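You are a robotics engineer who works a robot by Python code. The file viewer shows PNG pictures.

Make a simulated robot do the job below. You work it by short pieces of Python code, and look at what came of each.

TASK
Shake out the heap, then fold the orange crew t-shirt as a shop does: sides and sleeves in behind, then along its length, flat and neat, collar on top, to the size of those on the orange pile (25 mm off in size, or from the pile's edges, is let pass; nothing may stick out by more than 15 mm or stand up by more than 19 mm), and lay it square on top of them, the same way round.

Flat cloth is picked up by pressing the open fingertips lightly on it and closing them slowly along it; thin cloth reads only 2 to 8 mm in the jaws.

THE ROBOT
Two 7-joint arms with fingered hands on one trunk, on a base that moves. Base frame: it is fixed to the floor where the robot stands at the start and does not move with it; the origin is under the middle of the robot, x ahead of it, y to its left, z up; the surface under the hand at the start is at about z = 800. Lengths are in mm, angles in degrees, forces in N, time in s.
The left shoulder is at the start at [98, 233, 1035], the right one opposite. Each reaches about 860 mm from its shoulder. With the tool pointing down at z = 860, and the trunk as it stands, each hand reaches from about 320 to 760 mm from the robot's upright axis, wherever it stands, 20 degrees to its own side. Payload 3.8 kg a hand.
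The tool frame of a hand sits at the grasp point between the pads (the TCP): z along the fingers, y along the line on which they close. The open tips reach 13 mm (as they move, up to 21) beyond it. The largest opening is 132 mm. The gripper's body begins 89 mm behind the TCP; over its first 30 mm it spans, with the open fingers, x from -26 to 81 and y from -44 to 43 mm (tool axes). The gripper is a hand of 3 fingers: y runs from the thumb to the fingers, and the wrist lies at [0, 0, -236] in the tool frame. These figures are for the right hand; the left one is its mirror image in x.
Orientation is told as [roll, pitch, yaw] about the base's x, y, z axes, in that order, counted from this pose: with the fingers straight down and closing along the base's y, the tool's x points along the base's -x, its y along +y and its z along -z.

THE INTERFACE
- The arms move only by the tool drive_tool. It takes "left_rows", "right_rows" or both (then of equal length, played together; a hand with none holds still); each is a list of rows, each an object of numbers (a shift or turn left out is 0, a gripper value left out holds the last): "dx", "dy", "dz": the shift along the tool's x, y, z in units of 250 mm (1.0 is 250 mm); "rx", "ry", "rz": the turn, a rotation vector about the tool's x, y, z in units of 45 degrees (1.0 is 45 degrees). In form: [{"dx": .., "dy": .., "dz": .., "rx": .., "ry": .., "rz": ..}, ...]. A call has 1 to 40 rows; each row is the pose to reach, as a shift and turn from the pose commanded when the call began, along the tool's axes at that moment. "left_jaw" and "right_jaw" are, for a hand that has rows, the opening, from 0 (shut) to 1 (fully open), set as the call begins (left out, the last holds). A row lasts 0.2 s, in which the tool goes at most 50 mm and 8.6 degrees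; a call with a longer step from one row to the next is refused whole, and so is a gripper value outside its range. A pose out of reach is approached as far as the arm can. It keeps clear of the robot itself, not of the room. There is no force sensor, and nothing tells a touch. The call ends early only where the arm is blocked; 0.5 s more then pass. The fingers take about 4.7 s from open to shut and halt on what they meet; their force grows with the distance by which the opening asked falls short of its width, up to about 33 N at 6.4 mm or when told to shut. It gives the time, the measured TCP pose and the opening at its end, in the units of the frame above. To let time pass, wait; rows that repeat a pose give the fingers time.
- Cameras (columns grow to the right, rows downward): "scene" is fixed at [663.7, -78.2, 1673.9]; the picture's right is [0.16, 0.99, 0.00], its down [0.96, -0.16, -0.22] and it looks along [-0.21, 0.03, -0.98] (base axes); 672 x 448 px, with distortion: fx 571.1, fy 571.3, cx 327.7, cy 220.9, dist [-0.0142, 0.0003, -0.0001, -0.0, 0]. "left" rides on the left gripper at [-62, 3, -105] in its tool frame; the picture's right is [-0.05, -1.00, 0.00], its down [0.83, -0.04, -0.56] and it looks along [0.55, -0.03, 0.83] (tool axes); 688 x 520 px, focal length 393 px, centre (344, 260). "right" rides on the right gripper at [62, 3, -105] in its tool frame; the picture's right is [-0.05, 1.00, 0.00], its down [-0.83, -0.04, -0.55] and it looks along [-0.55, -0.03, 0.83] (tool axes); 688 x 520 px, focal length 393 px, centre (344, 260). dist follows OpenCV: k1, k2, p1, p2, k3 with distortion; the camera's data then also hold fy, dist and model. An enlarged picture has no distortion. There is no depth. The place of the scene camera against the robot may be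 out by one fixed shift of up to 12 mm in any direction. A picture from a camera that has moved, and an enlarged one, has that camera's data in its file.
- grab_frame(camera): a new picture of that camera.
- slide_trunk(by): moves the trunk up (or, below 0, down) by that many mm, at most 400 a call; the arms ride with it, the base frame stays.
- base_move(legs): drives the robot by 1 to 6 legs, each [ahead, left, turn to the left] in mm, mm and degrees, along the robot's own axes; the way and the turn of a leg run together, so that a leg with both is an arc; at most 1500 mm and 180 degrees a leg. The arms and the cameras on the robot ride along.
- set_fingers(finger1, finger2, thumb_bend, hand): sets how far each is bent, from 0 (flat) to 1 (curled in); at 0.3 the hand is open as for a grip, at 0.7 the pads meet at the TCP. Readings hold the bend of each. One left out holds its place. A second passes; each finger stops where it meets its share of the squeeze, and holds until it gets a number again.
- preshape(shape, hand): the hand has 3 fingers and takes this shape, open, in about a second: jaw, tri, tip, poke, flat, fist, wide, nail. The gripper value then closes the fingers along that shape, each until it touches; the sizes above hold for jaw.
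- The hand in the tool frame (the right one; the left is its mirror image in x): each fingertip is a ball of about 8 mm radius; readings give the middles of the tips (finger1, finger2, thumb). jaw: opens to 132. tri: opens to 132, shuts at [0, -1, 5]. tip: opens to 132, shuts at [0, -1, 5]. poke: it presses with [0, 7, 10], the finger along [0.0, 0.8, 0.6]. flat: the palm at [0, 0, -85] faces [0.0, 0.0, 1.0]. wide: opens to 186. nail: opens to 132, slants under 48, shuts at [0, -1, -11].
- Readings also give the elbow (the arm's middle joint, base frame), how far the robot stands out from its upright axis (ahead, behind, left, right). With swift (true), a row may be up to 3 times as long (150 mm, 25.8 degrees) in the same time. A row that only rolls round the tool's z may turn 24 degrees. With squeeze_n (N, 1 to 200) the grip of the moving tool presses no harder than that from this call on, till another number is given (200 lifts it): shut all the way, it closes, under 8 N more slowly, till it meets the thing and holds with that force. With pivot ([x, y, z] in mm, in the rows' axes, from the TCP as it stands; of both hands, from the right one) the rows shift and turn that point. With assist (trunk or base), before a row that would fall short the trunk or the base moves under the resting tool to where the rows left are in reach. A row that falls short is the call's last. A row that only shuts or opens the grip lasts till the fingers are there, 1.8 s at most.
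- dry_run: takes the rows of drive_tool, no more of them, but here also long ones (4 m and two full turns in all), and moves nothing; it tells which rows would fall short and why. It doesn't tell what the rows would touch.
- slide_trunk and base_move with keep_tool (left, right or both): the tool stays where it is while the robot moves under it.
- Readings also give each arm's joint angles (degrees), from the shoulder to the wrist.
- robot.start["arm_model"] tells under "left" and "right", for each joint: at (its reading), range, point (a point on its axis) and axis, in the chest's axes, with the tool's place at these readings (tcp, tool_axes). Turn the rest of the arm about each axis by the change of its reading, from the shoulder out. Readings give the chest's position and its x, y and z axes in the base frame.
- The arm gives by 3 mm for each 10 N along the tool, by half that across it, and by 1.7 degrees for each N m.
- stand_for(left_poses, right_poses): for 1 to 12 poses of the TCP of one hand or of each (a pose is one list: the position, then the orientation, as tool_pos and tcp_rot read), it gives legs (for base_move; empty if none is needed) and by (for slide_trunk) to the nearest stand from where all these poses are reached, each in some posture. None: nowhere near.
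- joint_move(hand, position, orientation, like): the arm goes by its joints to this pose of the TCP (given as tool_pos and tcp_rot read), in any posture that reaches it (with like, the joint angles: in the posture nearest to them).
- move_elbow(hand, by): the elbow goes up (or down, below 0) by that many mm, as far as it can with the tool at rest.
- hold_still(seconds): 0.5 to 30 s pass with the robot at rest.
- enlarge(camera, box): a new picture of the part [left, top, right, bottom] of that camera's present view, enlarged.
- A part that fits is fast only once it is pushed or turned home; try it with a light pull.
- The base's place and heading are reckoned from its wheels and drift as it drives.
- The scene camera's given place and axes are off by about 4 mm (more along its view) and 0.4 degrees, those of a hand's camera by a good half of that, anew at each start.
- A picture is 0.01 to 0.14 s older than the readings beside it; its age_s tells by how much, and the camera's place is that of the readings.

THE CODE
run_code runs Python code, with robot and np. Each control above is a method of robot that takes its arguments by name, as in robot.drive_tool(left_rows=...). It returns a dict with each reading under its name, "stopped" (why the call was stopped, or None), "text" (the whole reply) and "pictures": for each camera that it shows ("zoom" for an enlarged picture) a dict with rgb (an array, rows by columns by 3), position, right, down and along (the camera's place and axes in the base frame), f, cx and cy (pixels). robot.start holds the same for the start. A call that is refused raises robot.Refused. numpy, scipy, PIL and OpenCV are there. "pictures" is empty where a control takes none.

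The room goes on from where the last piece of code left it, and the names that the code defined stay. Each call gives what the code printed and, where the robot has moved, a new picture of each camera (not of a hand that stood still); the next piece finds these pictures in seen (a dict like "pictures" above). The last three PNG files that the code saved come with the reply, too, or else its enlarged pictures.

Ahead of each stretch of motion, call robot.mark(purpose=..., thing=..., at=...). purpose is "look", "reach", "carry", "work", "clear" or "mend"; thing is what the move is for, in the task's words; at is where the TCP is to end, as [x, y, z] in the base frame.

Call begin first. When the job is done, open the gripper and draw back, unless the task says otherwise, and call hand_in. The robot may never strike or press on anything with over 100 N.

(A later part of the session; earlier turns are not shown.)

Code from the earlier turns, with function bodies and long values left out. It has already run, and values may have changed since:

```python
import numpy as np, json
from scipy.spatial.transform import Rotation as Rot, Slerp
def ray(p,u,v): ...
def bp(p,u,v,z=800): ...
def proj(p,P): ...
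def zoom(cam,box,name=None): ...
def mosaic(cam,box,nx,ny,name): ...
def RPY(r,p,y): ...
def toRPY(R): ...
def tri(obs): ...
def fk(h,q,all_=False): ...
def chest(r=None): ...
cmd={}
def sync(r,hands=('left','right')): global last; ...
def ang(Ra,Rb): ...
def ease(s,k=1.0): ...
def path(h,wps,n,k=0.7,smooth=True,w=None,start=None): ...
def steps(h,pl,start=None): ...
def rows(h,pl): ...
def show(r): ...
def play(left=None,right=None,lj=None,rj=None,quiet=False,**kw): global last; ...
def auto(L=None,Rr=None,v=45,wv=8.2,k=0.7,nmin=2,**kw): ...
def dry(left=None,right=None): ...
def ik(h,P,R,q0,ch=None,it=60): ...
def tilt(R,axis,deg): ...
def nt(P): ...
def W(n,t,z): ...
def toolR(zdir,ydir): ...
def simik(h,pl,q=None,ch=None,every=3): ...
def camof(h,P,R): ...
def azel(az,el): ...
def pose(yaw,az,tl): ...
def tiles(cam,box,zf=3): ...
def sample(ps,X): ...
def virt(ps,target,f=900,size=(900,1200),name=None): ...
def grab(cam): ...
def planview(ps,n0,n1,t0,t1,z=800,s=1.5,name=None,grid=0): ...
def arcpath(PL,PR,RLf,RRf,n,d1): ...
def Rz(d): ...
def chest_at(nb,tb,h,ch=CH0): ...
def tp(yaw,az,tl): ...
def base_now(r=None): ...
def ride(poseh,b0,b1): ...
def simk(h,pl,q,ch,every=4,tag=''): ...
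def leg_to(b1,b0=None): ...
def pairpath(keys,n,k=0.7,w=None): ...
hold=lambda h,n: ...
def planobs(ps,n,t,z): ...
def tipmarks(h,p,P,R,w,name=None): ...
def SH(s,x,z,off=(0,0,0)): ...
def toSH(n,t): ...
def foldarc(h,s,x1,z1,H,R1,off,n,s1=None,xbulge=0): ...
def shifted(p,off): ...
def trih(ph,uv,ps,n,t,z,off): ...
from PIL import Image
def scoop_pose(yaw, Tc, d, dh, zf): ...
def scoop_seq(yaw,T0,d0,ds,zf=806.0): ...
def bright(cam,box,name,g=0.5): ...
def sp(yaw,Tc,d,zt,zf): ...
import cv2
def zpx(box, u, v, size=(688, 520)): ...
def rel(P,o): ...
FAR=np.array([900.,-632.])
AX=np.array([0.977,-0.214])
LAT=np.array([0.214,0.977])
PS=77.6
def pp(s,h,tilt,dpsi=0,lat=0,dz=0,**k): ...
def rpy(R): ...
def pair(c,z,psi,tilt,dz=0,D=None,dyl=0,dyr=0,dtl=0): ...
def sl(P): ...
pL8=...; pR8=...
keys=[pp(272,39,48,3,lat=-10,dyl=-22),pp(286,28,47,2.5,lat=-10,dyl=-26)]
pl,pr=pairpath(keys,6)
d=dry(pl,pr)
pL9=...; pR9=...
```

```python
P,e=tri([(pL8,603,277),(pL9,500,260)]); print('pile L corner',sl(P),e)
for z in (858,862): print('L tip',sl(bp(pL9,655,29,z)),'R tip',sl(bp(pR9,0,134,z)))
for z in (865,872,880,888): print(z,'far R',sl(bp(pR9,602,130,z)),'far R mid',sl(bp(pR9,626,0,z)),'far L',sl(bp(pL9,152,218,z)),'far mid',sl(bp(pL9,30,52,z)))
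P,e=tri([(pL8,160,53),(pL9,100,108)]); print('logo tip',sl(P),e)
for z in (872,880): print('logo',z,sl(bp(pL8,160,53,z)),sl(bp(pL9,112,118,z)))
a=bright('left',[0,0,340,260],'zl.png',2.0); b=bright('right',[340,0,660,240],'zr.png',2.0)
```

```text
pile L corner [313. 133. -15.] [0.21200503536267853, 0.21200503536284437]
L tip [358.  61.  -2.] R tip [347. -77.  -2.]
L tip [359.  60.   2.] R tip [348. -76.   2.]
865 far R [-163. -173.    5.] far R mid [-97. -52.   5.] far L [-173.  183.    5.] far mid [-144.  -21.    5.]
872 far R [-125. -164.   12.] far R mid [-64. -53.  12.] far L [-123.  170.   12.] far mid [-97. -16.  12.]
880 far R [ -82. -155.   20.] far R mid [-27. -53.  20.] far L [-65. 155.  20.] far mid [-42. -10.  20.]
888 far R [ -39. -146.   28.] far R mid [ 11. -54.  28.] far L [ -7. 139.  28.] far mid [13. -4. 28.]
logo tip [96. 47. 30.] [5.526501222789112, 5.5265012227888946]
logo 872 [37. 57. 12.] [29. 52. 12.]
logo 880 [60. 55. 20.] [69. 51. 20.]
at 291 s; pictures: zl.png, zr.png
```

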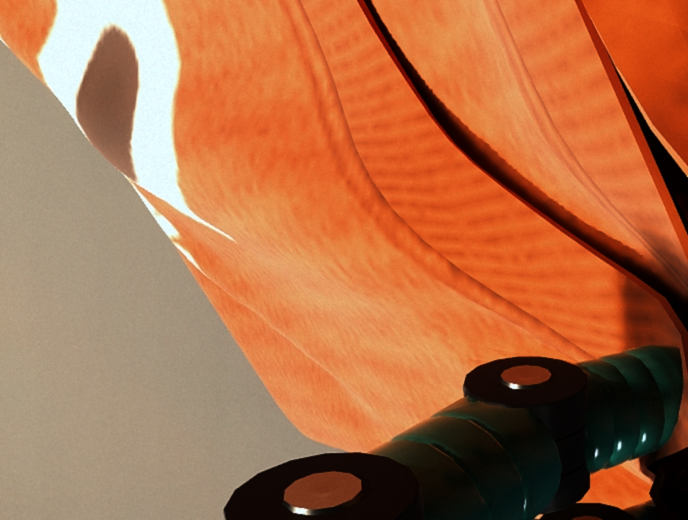

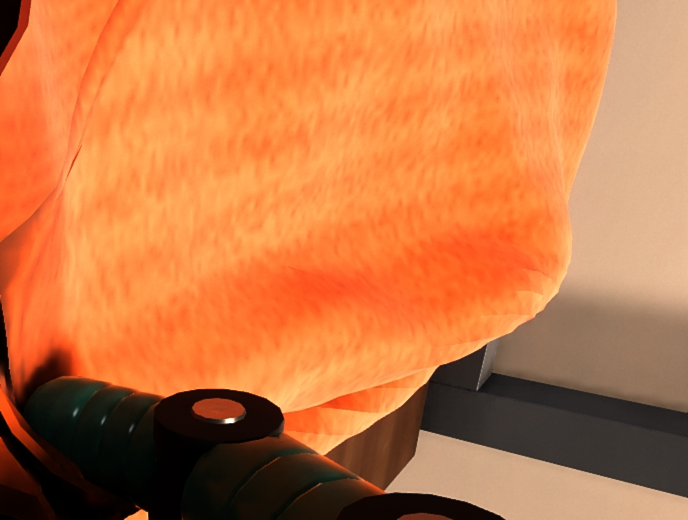

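```python
k1=pp(296,25,46,2.5,lat=-10,dyl=-26)
pl0,pr0=pairpath([k1],3)
def view(h,s,lat,hh,fwd,inw,yaw=0):
    c=FAR-AX*s+LAT*lat; sg=1 if h=='left' else -1
    v=np.tan(np.radians(fwd))*AX-sg*np.tan(np.radians(inw))*LAT
    return (W(c[0],c[1],860+hh),tp(180+PS+yaw,np.degrees(np.arctan2(v[1],v[0])),np.degrees(np.arctan(np.linalg.norm(v)))))
k2=pp(300,27,45,2.5,lat=-10,dyl=-26); k3=pp(342,27,40,2.5,lat=-10,dyl=-22); k4=pp(352,60,32,2,lat=-10,dyl=-15,D=225)
sv=dict(cmd); cmd['left']=pl0[-1]; cmd['right']=pr0[-1]
pl1,pr1=pairpath([k2],4); cmd['left']=pl1[-1]; cmd['right']=pr1[-1]
pl2=path('left',[k3[:2],k4[:2],view('left',270,105,200,14,22)],16); pr2=path('right',[k3[2:],k4[2:],view('right',270,-119,200,14,22)],16)
print(steps('left',pl2),steps('right',pr2)); cmd.update(sv)
d=dry(pl0+pl1+pl2,pr0+pr1+pr2); print(d['text'][:300])
print([tuple(map(float,sl(a[0]))) for a in pl2])
```

```text
(np.float64(20.202486070426357), np.float64(4.358317066179077)) (np.float64(19.709969227860594), np.float64(3.6343041701558856))
every row is in reach
left fingertips at the last pose, as now bent (base frame): [[512.0, -640.0, 1061.0], [517.0, -617.0, 1052.0], [507.0, -625.0, 1055.0]]
right fingertips at the last pose, as now bent (base frame): [[425.0, -819.0, 1063.0], [415.0, -839.0, 1054.0], [406.0, -823.0, 1058.0]]
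every row is in reach
left fingertips at the last pose, as now bent (base frame): [[512.0, -640.0, 1061.0], [517.0, -617.0, 1052.0], [507.0, -625.0, 1055.0]]
right fingertips at the last pose, as now bent (base frame): [[425.0, -819.0, 1063.0], [415.0, -839.0, 1054.0], [406.0, -823.0, 1058.0]]
[(315.0, 97.0, 27.0), (331.0, 97.0, 27.0), (344.0, 97.0, 27.0), (350.0, 99.0, 30.0), (354.0, 101.0, 42.0), (356.0, 102.0, 59.0), (355.0, 103.0, 74.0), (351.0, 103.0, 90.0), (344.0, 104.0, 107.0), (335.0, 105.0, 124.0), (324.0, 105.0, 140.0), (312.0, 106.0, 156.0), (299.0, 106.0, 171.0), (287.0, 106.0, 184.0), (277.0, 105.0, 193.0), (270.0, 105.0, 200.0)]
at 291 s; pictures: scene
```

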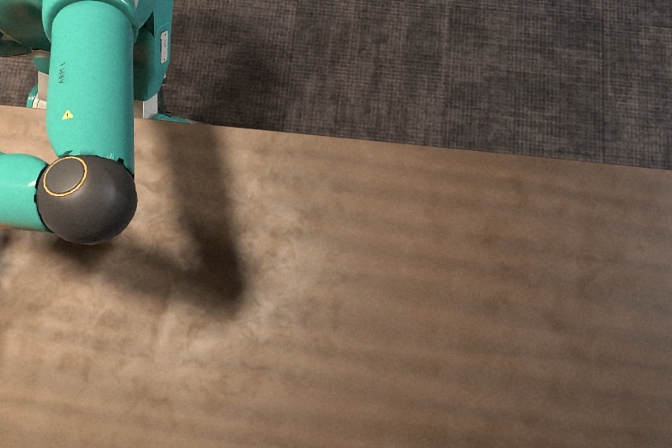

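```python
robot.mark(purpose='carry',thing='folded orange t-shirt',at=list(map(float,pl0[-1][0])))
r=play(pl0,pr0,quiet=True)
robot.mark(purpose='clear',thing='folded orange t-shirt',at=list(map(float,pl2[-1][0])))
plx,prx=pairpath([k2],5)
sv=dict(cmd); cmd['left']=plx[-1]; cmd['right']=prx[-1]
k3=pp(352,29,39,2.5,lat=-10,dyl=-22)
ply,pry=pairpath([k3],6); cmd.update(sv)
r=play(plx+ply,prx+pry,lj=20,rj=24); print(r['left_fingertips'],r['right_fingertips'])
pL10=grab('left'); pR10=grab('right')
```

```text
t 294.6 stopped None
  left [432.9, -593.8, 890.1] [36.9, 13.8, -132.6] w 19.1 q [132.6, 62.9, -84.3, 141.9, 66.3, -92.1, 90.2]
  right [342.0, -788.3, 888.6] [39.3, -0.1, -114.9] w 24.0 q [133.4, 68.8, -87.4, 142.6, -116.4, 84.4, -76.0]
[[-12.2, 17.1, 5.0], [12.0, 17.5, 5.5], [-0.1, -18.9, 4.0]] [[11.5, 20.4, 5.2], [-11.9, 19.6, 4.8], [-0.2, -21.1, 3.4]]
at 295 s; pictures: scene, right, left
```

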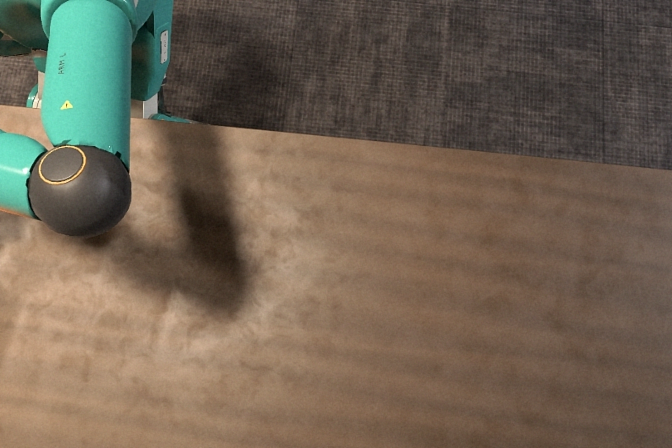

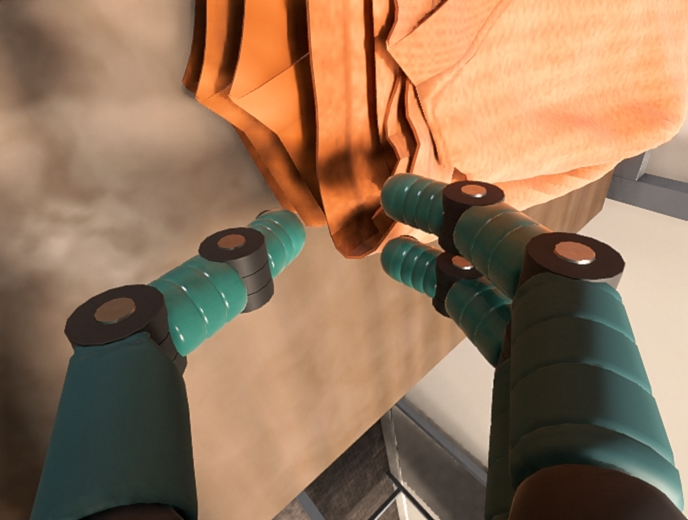

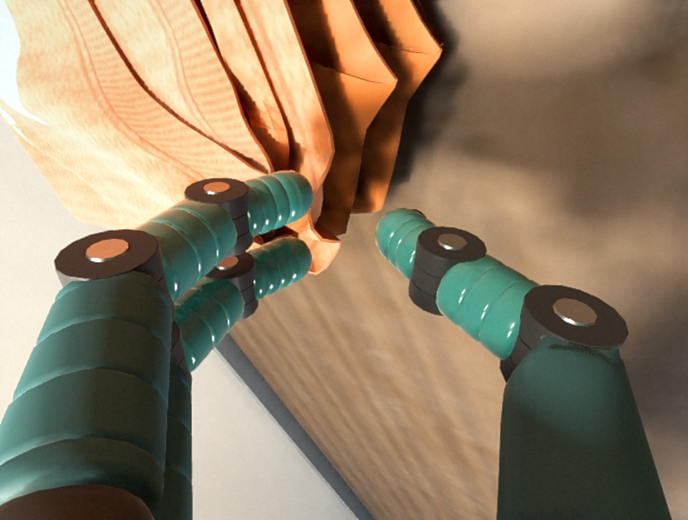

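```python
k4=pp(358,62,30,2,lat=-10,dyl=-15,D=225)
pl2=path('left',[k4[:2],view('left',262,105,215,12,24)],11); pr2=path('right',[k4[2:],view('right',262,-119,215,12,24)],11)
d=dry(pl2,pr2); print(d['text'][:100],steps('left',pl2),steps('right',pr2))
robot.mark(purpose='clear',thing='folded orange t-shirt',at=list(map(float,pl2[-1][0])))
r=play(pl2,pr2,lj=75,rj=75)
pL11=grab('left'); pR11=grab('right')
```

```text
every row is in reach
left fingertips at the last pose, as now bent (base frame): [[530.0, -649.0, 1079.0], [542.0, -630.0, 1069.0], [504.0, -624.0, 1068.0]]
right fingertips at the last pose, as now bent (base frame): [[441.0, -827.0, 1079.0], [431.0, -847.0, 1070.0], [401.0, -818.0, 1068.0]]
every row is in reach
left fingertips at the last pose, as now bent (base frame): [[530.0, -649.0, 1 (np.float64(30.07764230024196), np.float64(5.737104529826204)) (np.float64(28.608464527332135), np.float64(4.6943611536987015))
t 297.4 stopped None
  left [520.7, -630.0, 1075.4] [12.1, -23.6, -120.1] w 75.7 q [136.0, 69.4, -65.9, 88.3, 114.7, -88.5, 57.1]
  right [417.0, -828.9, 1075.2] [12.2, 23.5, -114.8] w 74.4 q [139.4, 70.0, -71.4, 87.6, -62.7, 86.3, -125.6]
at 297 s; pictures: scene, right, left
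```

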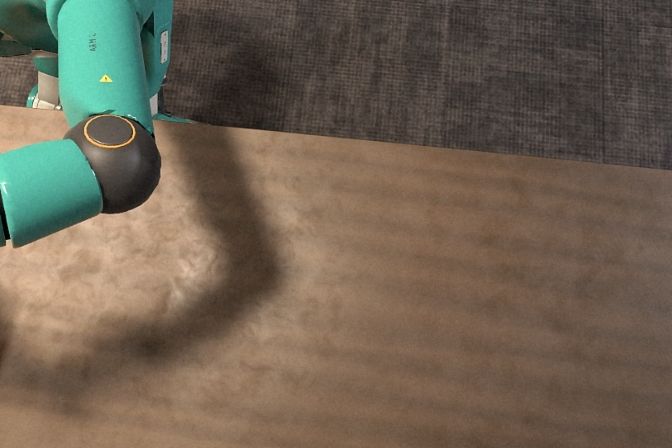

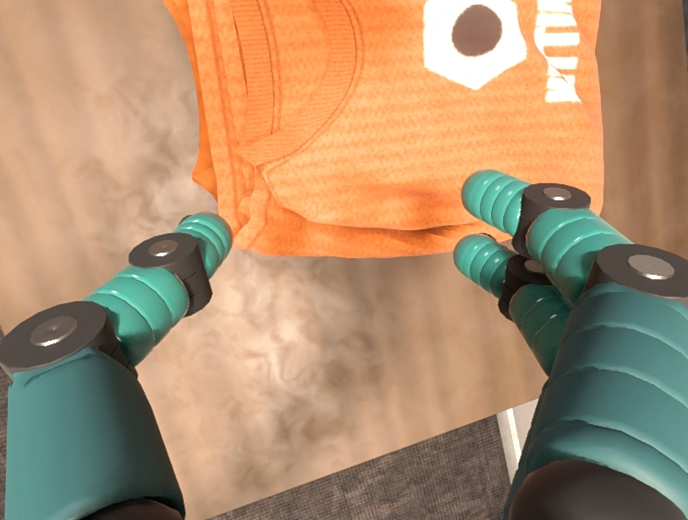

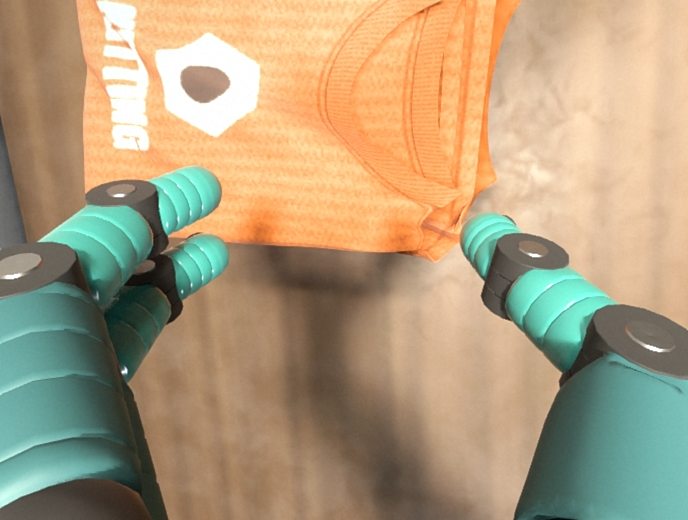

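```python
def SL(s,lat,h): 
    c=FAR-AX*s+LAT*lat; return W(c[0],c[1],860+h)
def pview(ps,h=15,s0=-60,s1=400,l0=-200,l1=190,sc=2.4,name=None,grid=20,g=1.6,ret=False):
    ss=np.arange(s0,s1,1/sc); ll=np.arange(l1,l0,-1/sc)
    S,L=np.meshgrid(ss,ll,indexing='ij')
    o=SL(0,0,0); es=SL(1,0,0)-o; el=SL(0,1,0)-o
    Hh=h if np.isscalar(h) else h
    Pw=o+S[...,None]*es+L[...,None]*el+np.asarray(Hh)[...,None]*np.array([0,0,1.]) if not np.isscalar(h) else o+S[...,None]*es+L[...,None]*el+np.array([0,0,h])
    out=np.zeros(S.shape+(3,),np.uint8); best=np.zeros(S.shape)
    for p in ps:
        d=Pw-np.array(p['position']); z=d@np.array(p['along'])
        U=p['cx']+p['f']*(d@np.array(p['right']))/z; V=p['cy']+p['f']*(d@np.array(p['down']))/z
        Hh_,Ww_=p['rgb'].shape[:2]
        m=np.minimum(np.minimum(U,Ww_-1-U),np.minimum(V,Hh_-1-V))*(z>0)
        im=cv2.remap(p['rgb'],U.astype(np.float32),V.astype(np.float32),cv2.INTER_LINEAR)
        k=m>best; out[k]=im[k]; best[k]=m[k]
    if ret: return out,best>0
    out=(255*(out/255.)**g).astype(np.uint8)
    if grid:
        for s in range(int(np.ceil(s0/grid))*grid,s1,grid):
            cv2.putText(out,str(s),(2,int((s-s0)*sc)+4),0,0.4,(255,255,255),1)
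            for l in range(int(np.ceil(l0/grid))*grid,l1,grid):
                cv2.drawMarker(out,(int((l1-l)*sc),int((s-s0)*sc)),(0,255,255),0,4,1)
        for l in range(int(np.ceil(l0/grid))*grid,l1,grid): cv2.putText(out,str(l),(int((l1-l)*sc)-12,12),0,0.4,(255,255,255),1)
    Image.fromarray(out).save(name); return out
tL11=tiles('left',[60,0,540,290],3); tR11=tiles('right',[150,0,630,290],3)
pview(tL11,name='pvl.png'); pview(tR11,name='pvr.png')
print(sl(pL11['position']),sl(pR11['position']))
```

```text
[281.  91. 334.] [ 282. -104.  335.]
at 297 s; pictures: pvl.png, pvr.png
```

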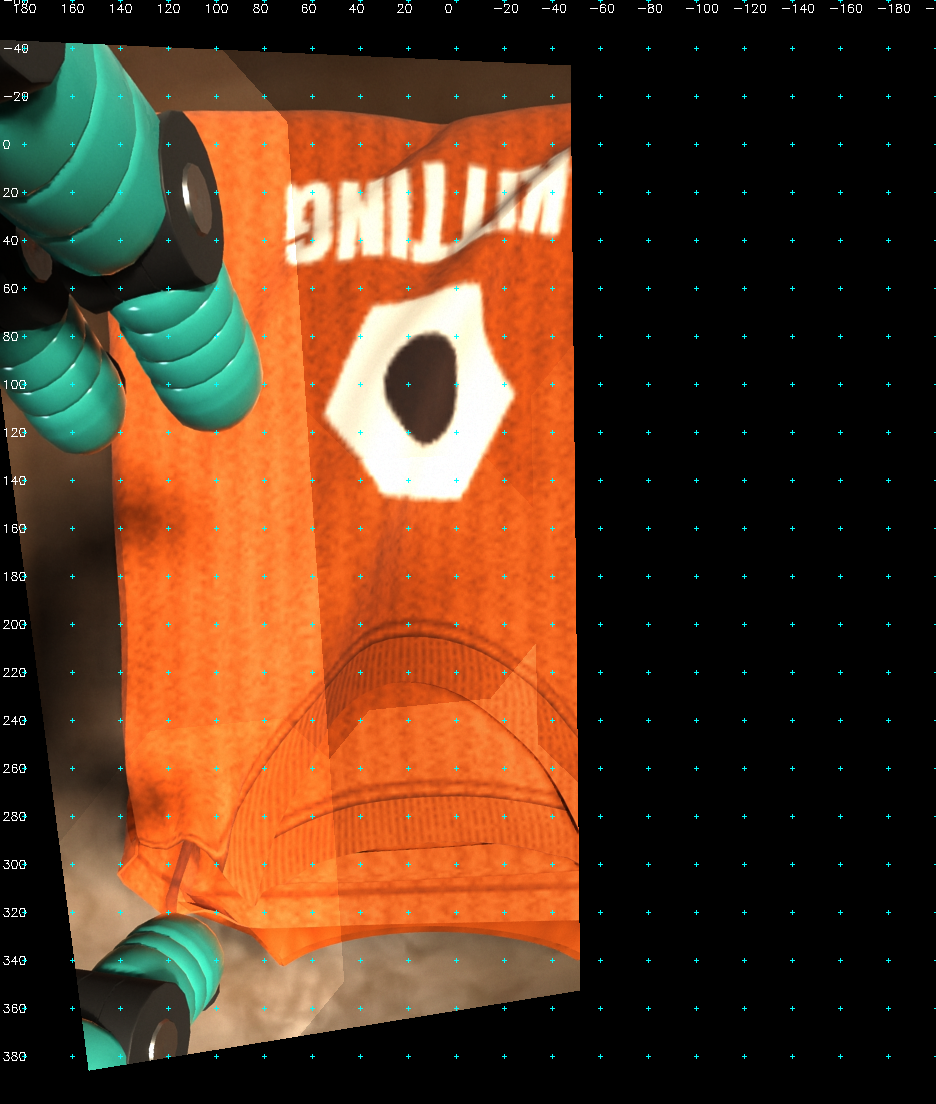

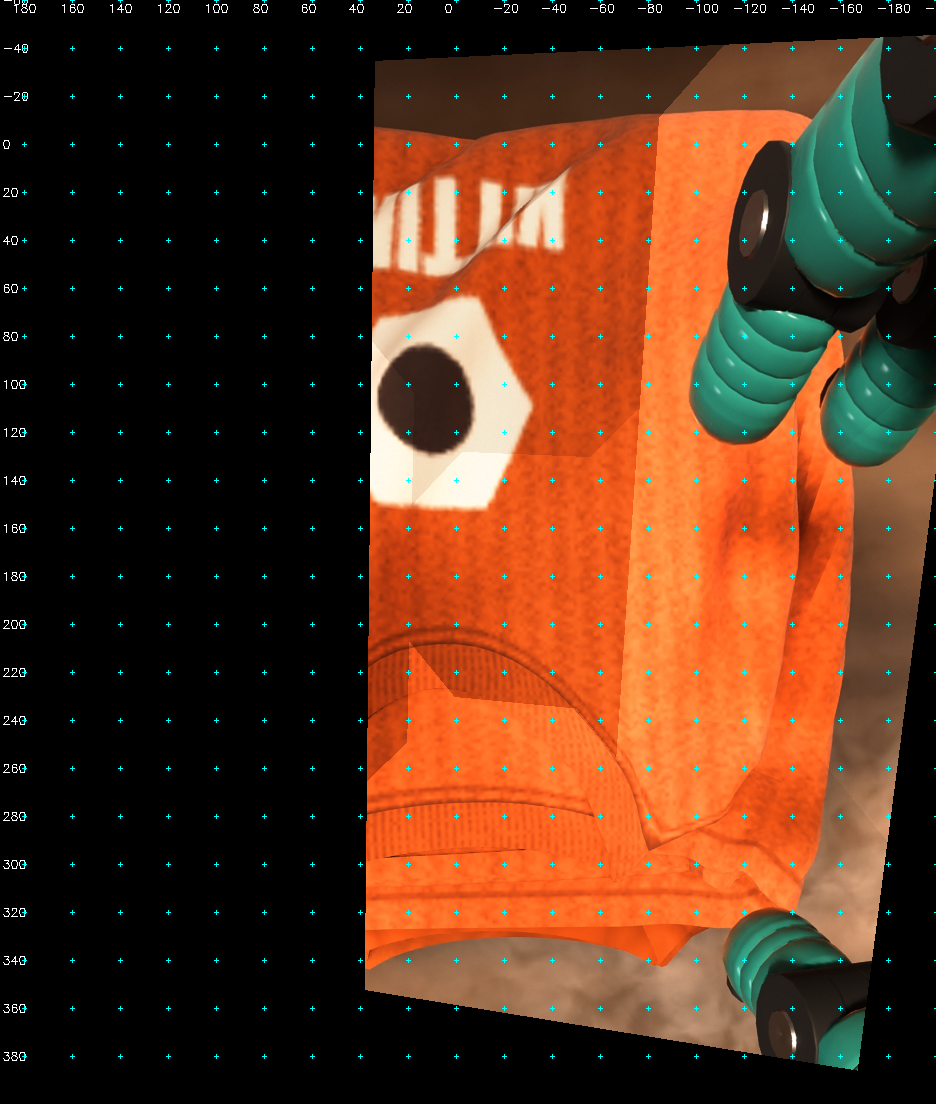

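```python
zL=bright('left',[380,140,520,275],'zl.png',1.6); zR=bright('right',[185,120,345,270],'zr.png',1.6)
im=np.hstack([cv2.resize(pL10['rgb'][0:290,130:460],None,fx=2.2,fy=2.2,interpolation=cv2.INTER_CUBIC),cv2.resize(pR10['rgb'][0:290,180:510],None,fx=2.2,fy=2.2,interpolation=cv2.INTER_CUBIC)])
Image.fromarray((255*(im/255.)**1.5).astype(np.uint8)).save('a.png')
```

```text
at 297 s; pictures: zl.png, zr.png, a.png
```

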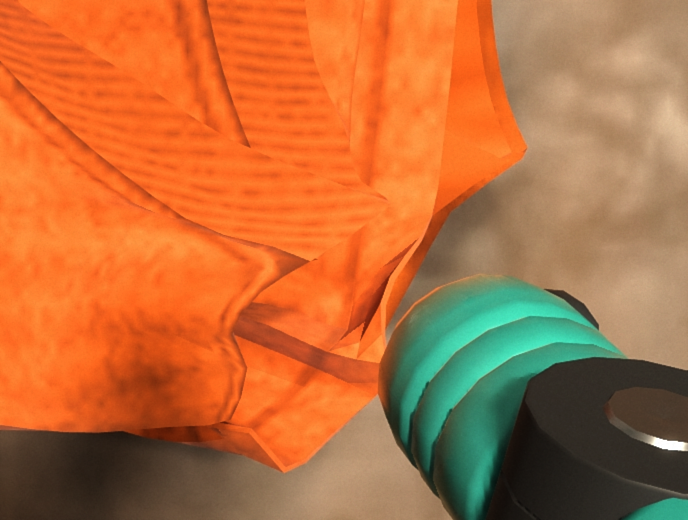

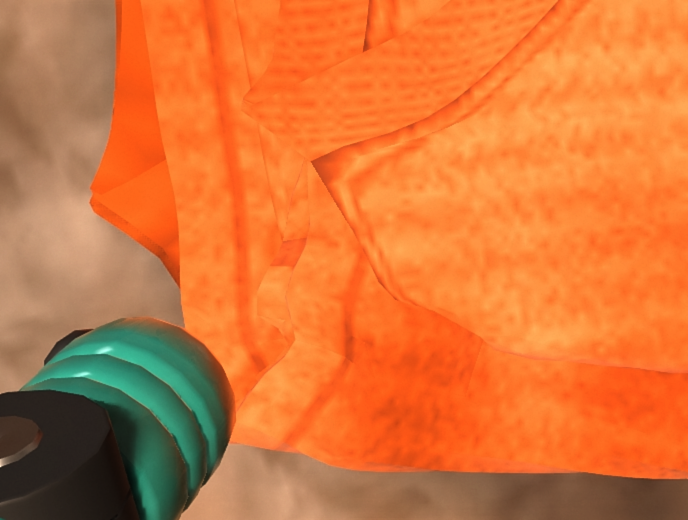

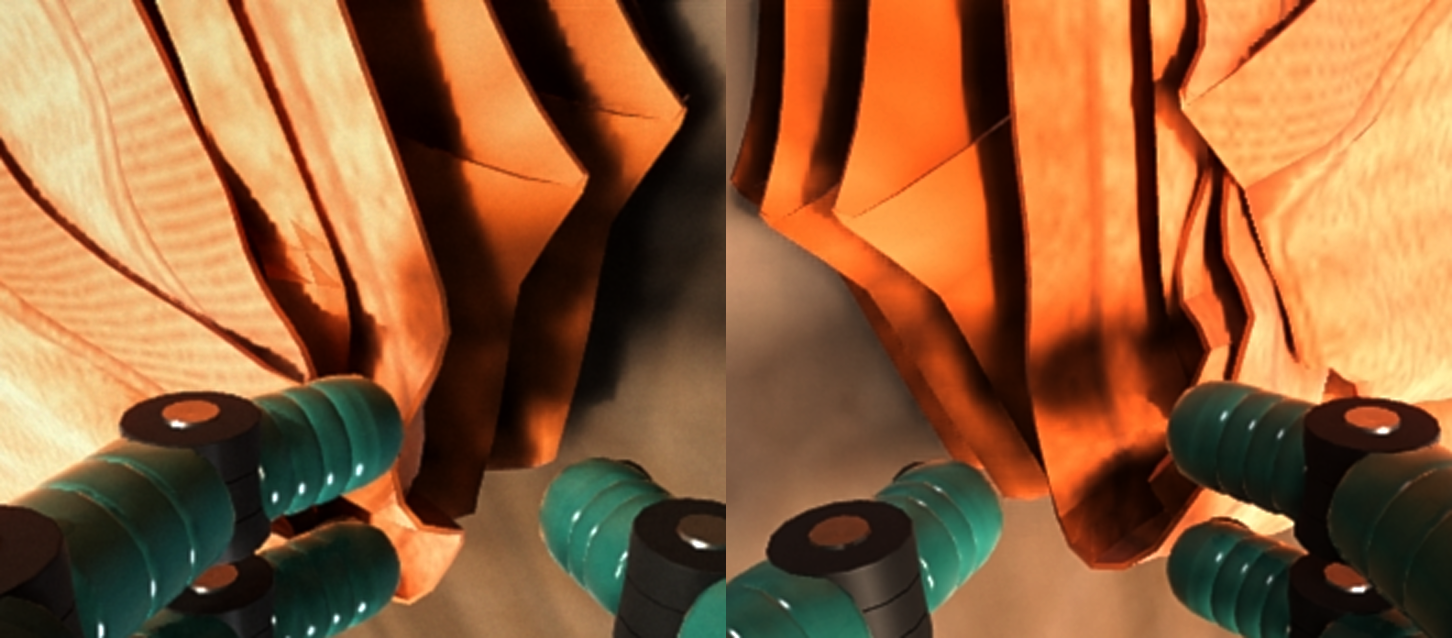

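```python
for nm,obs in dict(pileRtip=[(pR10,230.9,95.5),(zR,92,195)],pileR2=[(pR10,196.4,95.5),(zR,92,207)],myRtip=[(pR10,387.7,46.8),(zR,245,103)],myRbase=[(pR10,416.4,86.4),(zR,313,161)],
                   pileLtip=[(pL10,396.4,80.9),(zL,525,152)],hemLcorner=[(pL10,313,273),(zL,285,472)],pileLtipb=[(pL10,396.4,80.9),(pL9,655,29)]).items():
    P,e=tri(obs); print(nm,sl(P),np.round(e,1))
from scipy import ndimage as ndi
def hp(im,m):
    g=im.astype(np.float32)[...,1]; g=np.log(g+10); return (ndi.gaussian_filter(g,1.0)-ndi.gaussian_filter(g,6))
def sweep(A,B,hs,box,sc=1.5,win=13,dsl=(0,0)):
    s0,s1,l0,l1=box; C=[]
    for h in hs:
        a,ma=pview(A,h,s0,s1,l0,l1,sc,ret=True); b,mb=pview(B,h,s0+dsl[0],s1+dsl[0],l0+dsl[1],l1+dsl[1],sc,ret=True)
        n0=min(a.shape[0],b.shape[0]); n1=min(a.shape[1],b.shape[1]); a=hp(a,ma)[:n0,:n1]; b=hp(b,mb)[:n0,:n1]; m=(ma[:n0,:n1]&mb[:n0,:n1])
        f=lambda x: ndi.gaussian_filter(x,win/2)
        C.append(np.where(m,f(a*b)/np.sqrt(f(a*a)*f(b*b)+1e-12),-1))
    C=np.array(C); return np.array(hs)[C.argmax(0)],C.max(0)
# table offset between the two cameras
best=[]
for ds in range(-8,13,2):
    for dl in range(-30,10,2):
        a,ma=pview([pL11],-61,375,520,-50,40,1,ret=True); b,mb=pview([pR11],-61,375+ds,520+ds,-50+dl,40+dl,1,ret=True)
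        ga=a.astype(float).mean(2); gb=b.astype(float).mean(2)
        ga=ndi.gaussian_filter(ga,1.5)-ndi.gaussian_filter(ga,10); gb=ndi.gaussian_filter(gb,1.5)-ndi.gaussian_filter(gb,10)
        m=ndi.binary_erosion(ma&mb,iterations=8)
        best.append((np.corrcoef(ga[m],gb[m])[0,1],ds,dl))
print(sorted(best)[::-1][:5])
```

```text
pileRtip [351. -82. -30.] [0.8 0.8]
pileR2 [355. -84. -51.] [1. 1.]
myRtip [308. -67.   5.] [1.3 1.3]
myRbase [294. -81.   7.] [1.1 1.1]
pileLtip [350.  69. -25.] [1.3 1.3]
hemLcorner [304. 141.  10.] [1.2 1.2]
pileLtipb [353.  66. -20.] [0.3 0.3]
[(np.float64(0.5760769137024457), 4, -6), (np.float64(0.574112379169628), 4, -8), (np.float64(0.5600712170609908), 2, -8), (np.float64(0.5556775432817364), 4, -4), (np.float64(0.5543901034461075), 2, -6)]
at 297 s; pictures: none, as the robot has not moved
```

```python
import matplotlib; matplotlib.use('Agg')
import matplotlib.pyplot as plt
hs=list(range(-25,56,2))
Hm,Cm=sweep(tL11,tR11,hs,(-20,340,-50,45),sc=1.5,win=15,dsl=(4,-7))
fig,axs=plt.subplots(1,2,figsize=(8,10))
im=axs[0].imshow(np.where(Cm>0.35,Hm,np.nan),extent=(45,-50,340,-20),cmap='turbo',vmin=-10,vmax=45); plt.colorbar(im,ax=axs[0])
a,_=pview(tL11,15,-20,340,-50,45,1.5,ret=True); axs[1].imshow(a,extent=(45,-50,340,-20))
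plt.tight_layout(); plt.savefig('hm.png',dpi=90); plt.close()
```

```text
Traceback (most recent call last):
  File "code141", line 1, in <module>
    import matplotlib; matplotlib.use('Agg')
    ^^^^^^^^^^^^^^^^^
ModuleNotFoundError: No module named 'matplotlib'
at 297 s; pictures: none, as the robot has not moved
```

```python
hs=list(range(-25,56,2))
Hm,Cm=sweep(tL11,tR11,hs,(-20,340,-50,45),sc=1.5,win=15,dsl=(4,-7))
print('s   ',list(range(35,-46,-10)))
for s in range(-10,336,12):
    i=int((s+20)*1.5)
    print('%4d'%s,' '.join(('%4d'%Hm[i,int((45-l)*1.5)] if Cm[i,int((45-l)*1.5)]>0.4 else '   .') for l in range(35,-46,-10)))
col=cv2.applyColorMap(np.clip((Hm+10)*255/55,0,255).astype(np.uint8),cv2.COLORMAP_TURBO)[...,::-1].copy(); col[Cm<0.35]=0
a,_=pview(tL11,15,-20,340,-50,45,1.5,ret=True)
Image.fromarray(np.hstack([col,a[:col.shape[0],:col.shape[1]]])).resize((570,1080)).save('hm.png')
```

```text
s    [35, 25, 15, 5, -5, -15, -25, -35, -45]
 -10  -21   -3   25  -15  -15    .   -7  -11    .
   2    1   -3   29  -15  -15   15    .   -9    .
  14    1   -3   19   19   17   15    .    .    .
  26    1   19   19   19   17   17   11   29    .
  38    1   19   19   17   17   37  -23   31    .
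  50    3   21   19   15   17   21   25   33   -5
  62    7   13   19   19   25   25   19    .   -9
  74   21   21   23   25   23   21   17   -7   23
  86    .   27   29   29   21   15   15   43   23
  98   29   29   29   19   17   15   15   13   23
 110   29   29   17   15   15   13   13   13    .
 122   31   31   21   15   13   11   11   13   -7
 134   21    3   -1    9    9    9   11   13    .
 146   27    9   17    9    9    9    9   13   13
 158    .   15   13    9    7    7    9   11   11
 170    .    .    9    7    7    7    9    9   11
 182    .   11    5    5    7    7    9    9    9
 194   11   11    3    3    3    5    7    7    7
 206    .   15    3   -3    3    3    5   41    7
 218    .    .    .   -9    .    5    .    .    7
 230    .    .    .    .    .    .    .    7    7
 242   19   53    1    1    1   -1   -1    .    .
 254   21   55    1   41    1    1    1   43    .
 266   13   19   25    .  -25  -23  -11  -13    .
 278    .   15   25    .    .  -23   -9   -9    7
 290    .    .   39   41   41   21    3    5    5
 302    .    .   39   55   43   41   21    3    1
 314    .    .   37   53   55   39   19   17   -1
 326   -3   -1   19   53   55    .    .   17   17
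at 297 s; pictures: hm.png
```

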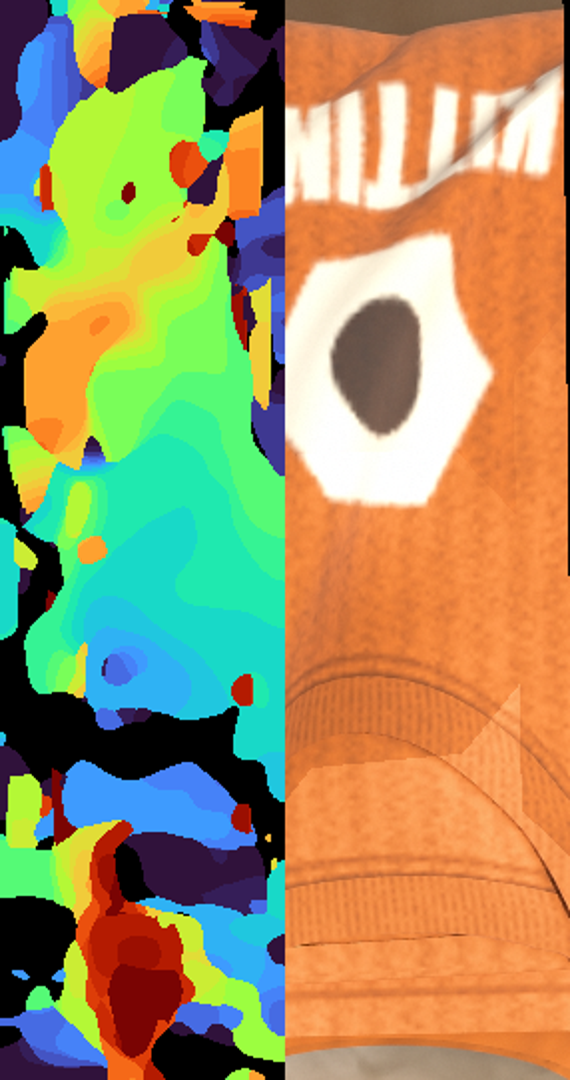

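```python
def view2(h,s,lat,hh,fwd,inw,roll):
    P,R=view(h,s,lat,hh,fwd,inw,0)
    return P,R@Rot.from_euler('z',-roll,degrees=True).as_matrix()
vL=view2('left',235,215,110,8,42,-35); vR=view2('right',205,-225,110,14,48,-8)
pl=path('left',[vL],8); pr=path('right',[vR],8)
d=dry(pl,pr); print(d['text'][:300],steps('left',pl),steps('right',pr))
if d['text'].startswith('every row'):
    robot.mark(purpose='reach',thing='top half of the folded orange t-shirt',at=list(map(float,pl[-1][0])))
    r=play(pl,pr)
    pL12=grab('left'); pR12=grab('right'); print(sl(pL12['position']),sl(pR12['position']))
```

```text
every row is in reach
left fingertips at the last pose, as now bent (base frame): [[608.0, -584.0, 993.0], [627.0, -577.0, 981.0], [570.0, -514.0, 945.0]]
right fingertips at the last pose, as now bent (base frame): [[462.0, -967.0, 979.0], [453.0, -980.0, 961.0], [384.0, -920.0, 965.0]]
every row is in reach
left fingertips at the last pose, as now bent (base frame): [[608.0, -584.0, 993.0], [627.0, -577.0, 981.0], [570.0, -514.0, 945.0]]
right fingertips at the last pose, as now bent (base frame): [[462.0, -967.0, 979.0], [453.0, -980.0, 961.0], [384.0, -920.0, 965.0]] (np.float64(25.64292274203431), np.float64(6.154357974406283)) (np.float64(26.518213497320705), np.float64(4.288810539228315))
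t 299.5 stopped None
  left [595.1, -545.1, 970.1] [32.1, -29.1, -160.8] w 75.7 q [107.3, 84.1, -57.6, 85.4, 129.8, -76.6, -5.6]
  right [419.3, -949.8, 970.2] [5.1, 48.5, -123.4] w 74.4 q [111.6, 82.4, -67.0, 78.8, -42.3, 70.4, -152.8]
[280. 244. 219.] [ 215. -262.  226.]
at 299 s; pictures: scene, right, left
```

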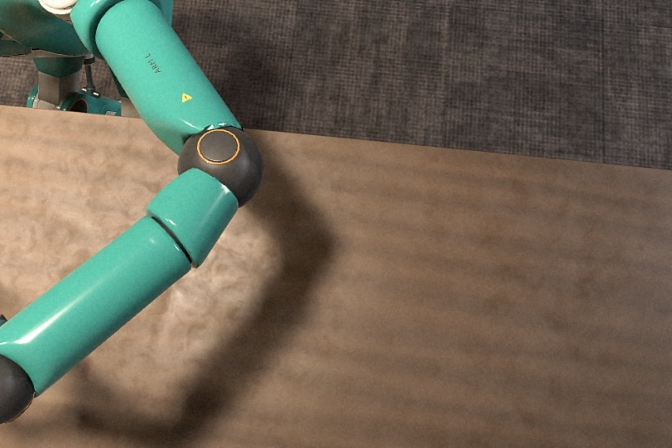

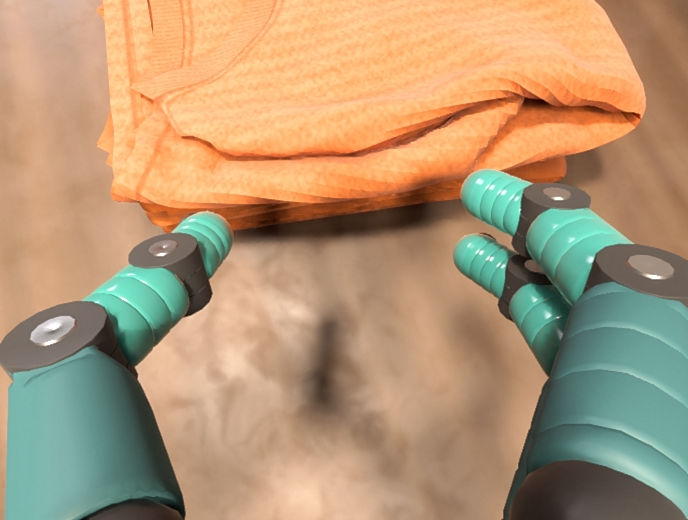

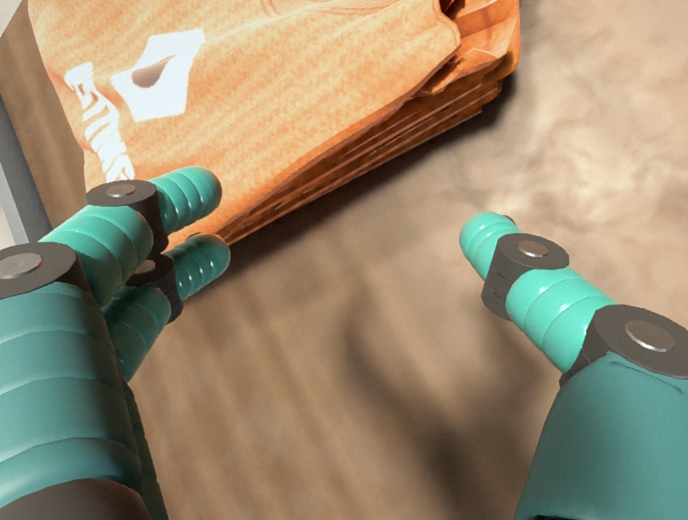

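```python
zR1=bright('right',[90,40,370,250],'zr1.png',1.3); zR2=bright('right',[370,10,670,230],'zr2.png',1.3); zL1=bright('left',[300,0,540,190],'zl1.png',1.0)
```

```text
at 299 s; pictures: zr1.png, zr2.png, zl1.png
```

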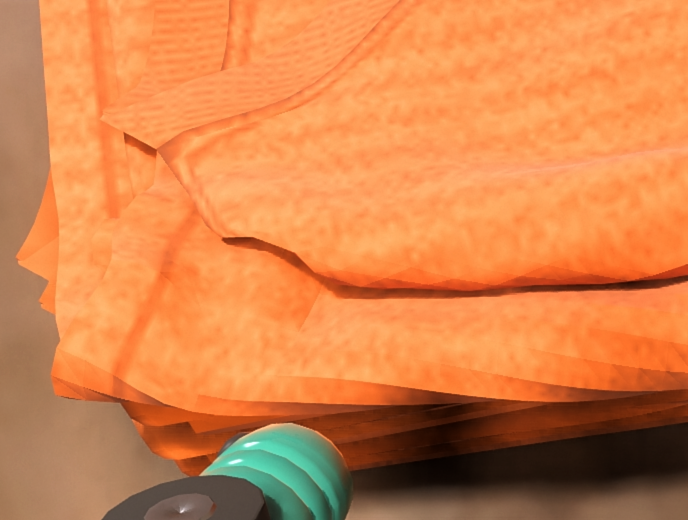

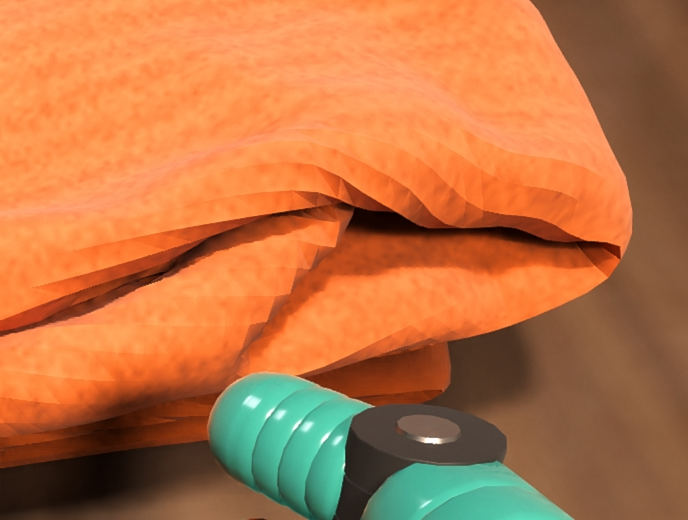

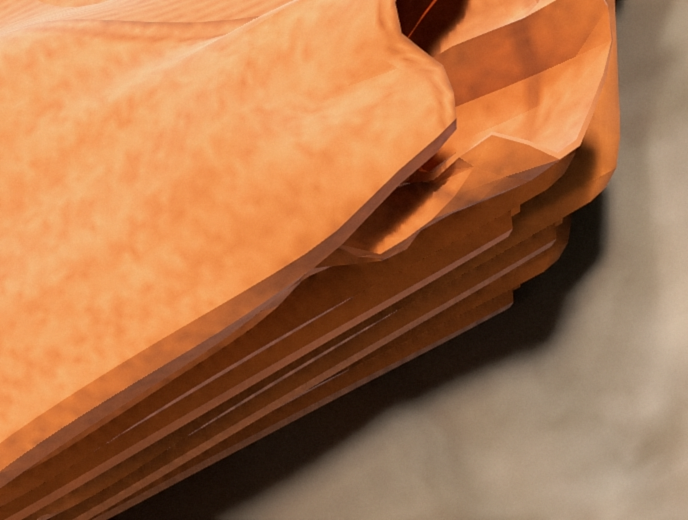

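```python
zL2=bright('left',[150,80,400,280],'zl2.png',0.9)
tL12=tiles('left',[40,0,540,280],3); tR12=tiles('right',[80,0,670,250],3)
virt(tR12,SL(150,-150,0),f=1100,size=(1400,700),name='vr.png'); virt(tL12,SL(190,130,0),f=1100,size=(1400,700),name='vl.png')
```

```text
at 299 s; pictures: zl2.png, vr.png, vl.png
```

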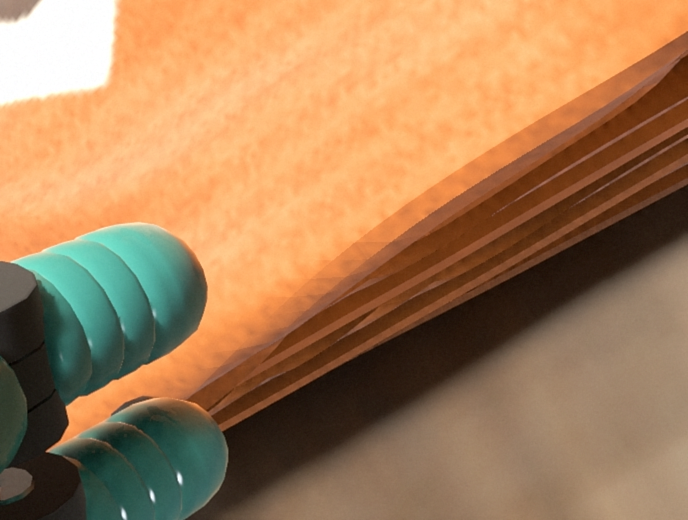

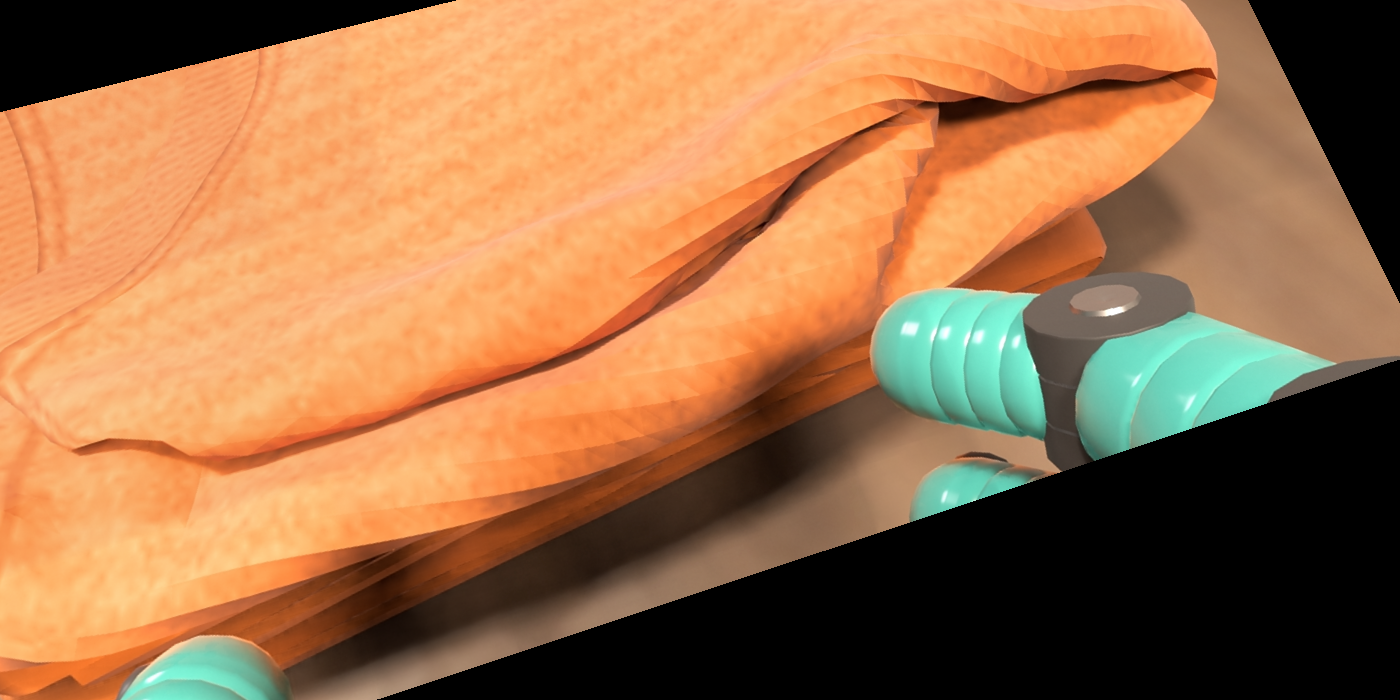

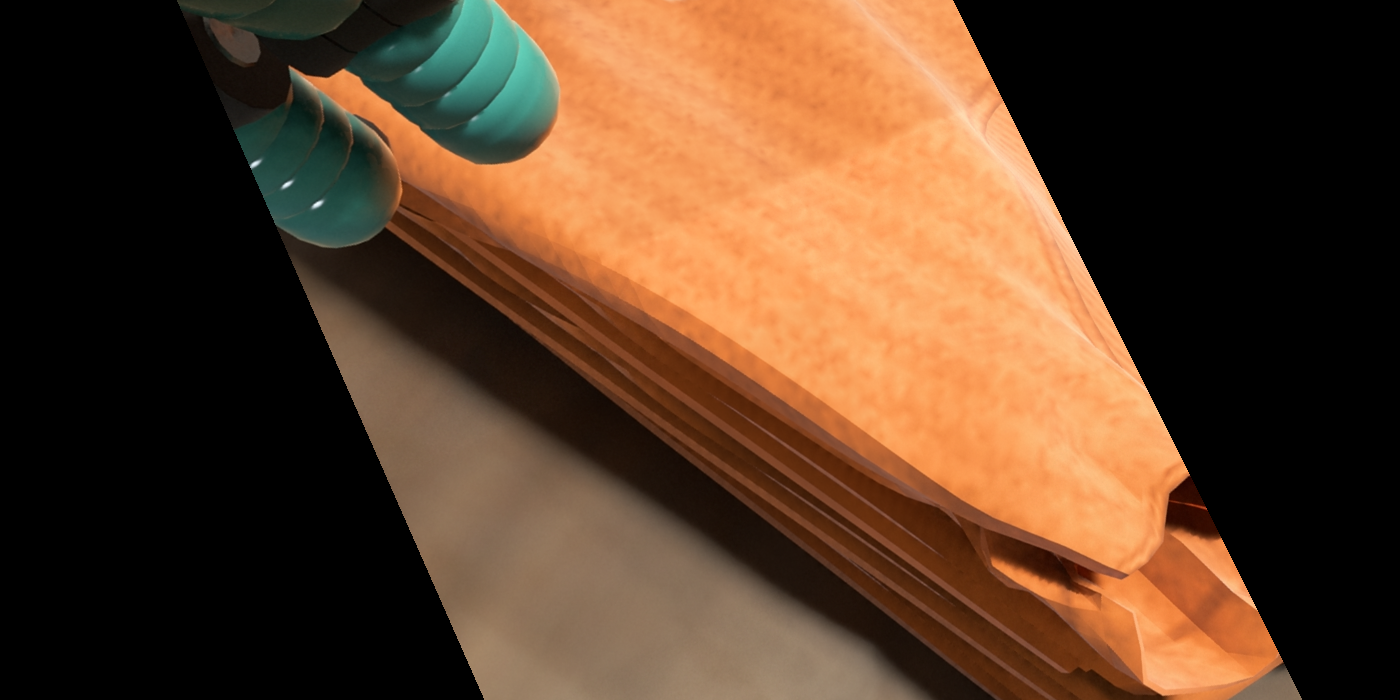

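```python
def hmap(A,B,box,name,hs=list(range(-30,56,2)),sc=1.5,dsl=(0,0),win=11,thr=0.35):
    Hm,Cm=sweep(A,B,hs,box,sc=sc,win=win,dsl=dsl)
    s0,s1,l0,l1=box
    col=cv2.applyColorMap(np.clip((Hm+15)*255/65,0,255).astype(np.uint8),cv2.COLORMAP_TURBO)[...,::-1].copy(); col[Cm<thr]=0
    a,_=pview(A,12,s0,s1,l0,l1,sc,ret=True); a=a[:col.shape[0],:col.shape[1]]
    k=2; col=cv2.resize(col,None,fx=k,fy=k,interpolation=cv2.INTER_NEAREST); a=cv2.resize(a,None,fx=k,fy=k)
    for s in range(int(np.ceil(s0/20))*20,s1,20):
        cv2.putText(a,str(s),(2,int((s-s0)*sc*k)+4),0,0.4,(255,255,255),1)
        for l in range(int(np.ceil(l0/15))*15,l1,15):
            i,j=int((s-s0)*sc),int((l1-l)*sc)
            if i<Hm.shape[0] and j<Hm.shape[1] and Cm[i,j]>thr: cv2.putText(col,str(Hm[i,j]),(j*k-8,i*k+4),0,0.42,(0,0,0),1)
    for l in range(int(np.ceil(l0/30))*30,l1,30): cv2.putText(a,str(l),(int((l1-l)*sc*k)-12,12),0,0.4,(255,255,255),1)
    Image.fromarray(np.hstack([col,a])).save(name); return Hm,Cm
HR=hmap(tR11,tR12,(-30,345,-180,0),'hr.png'); HL=hmap(tL11,tL12,(-30,345,-20,160),'hl.png')
```

```text
at 299 s; pictures: hr.png, hl.png
```

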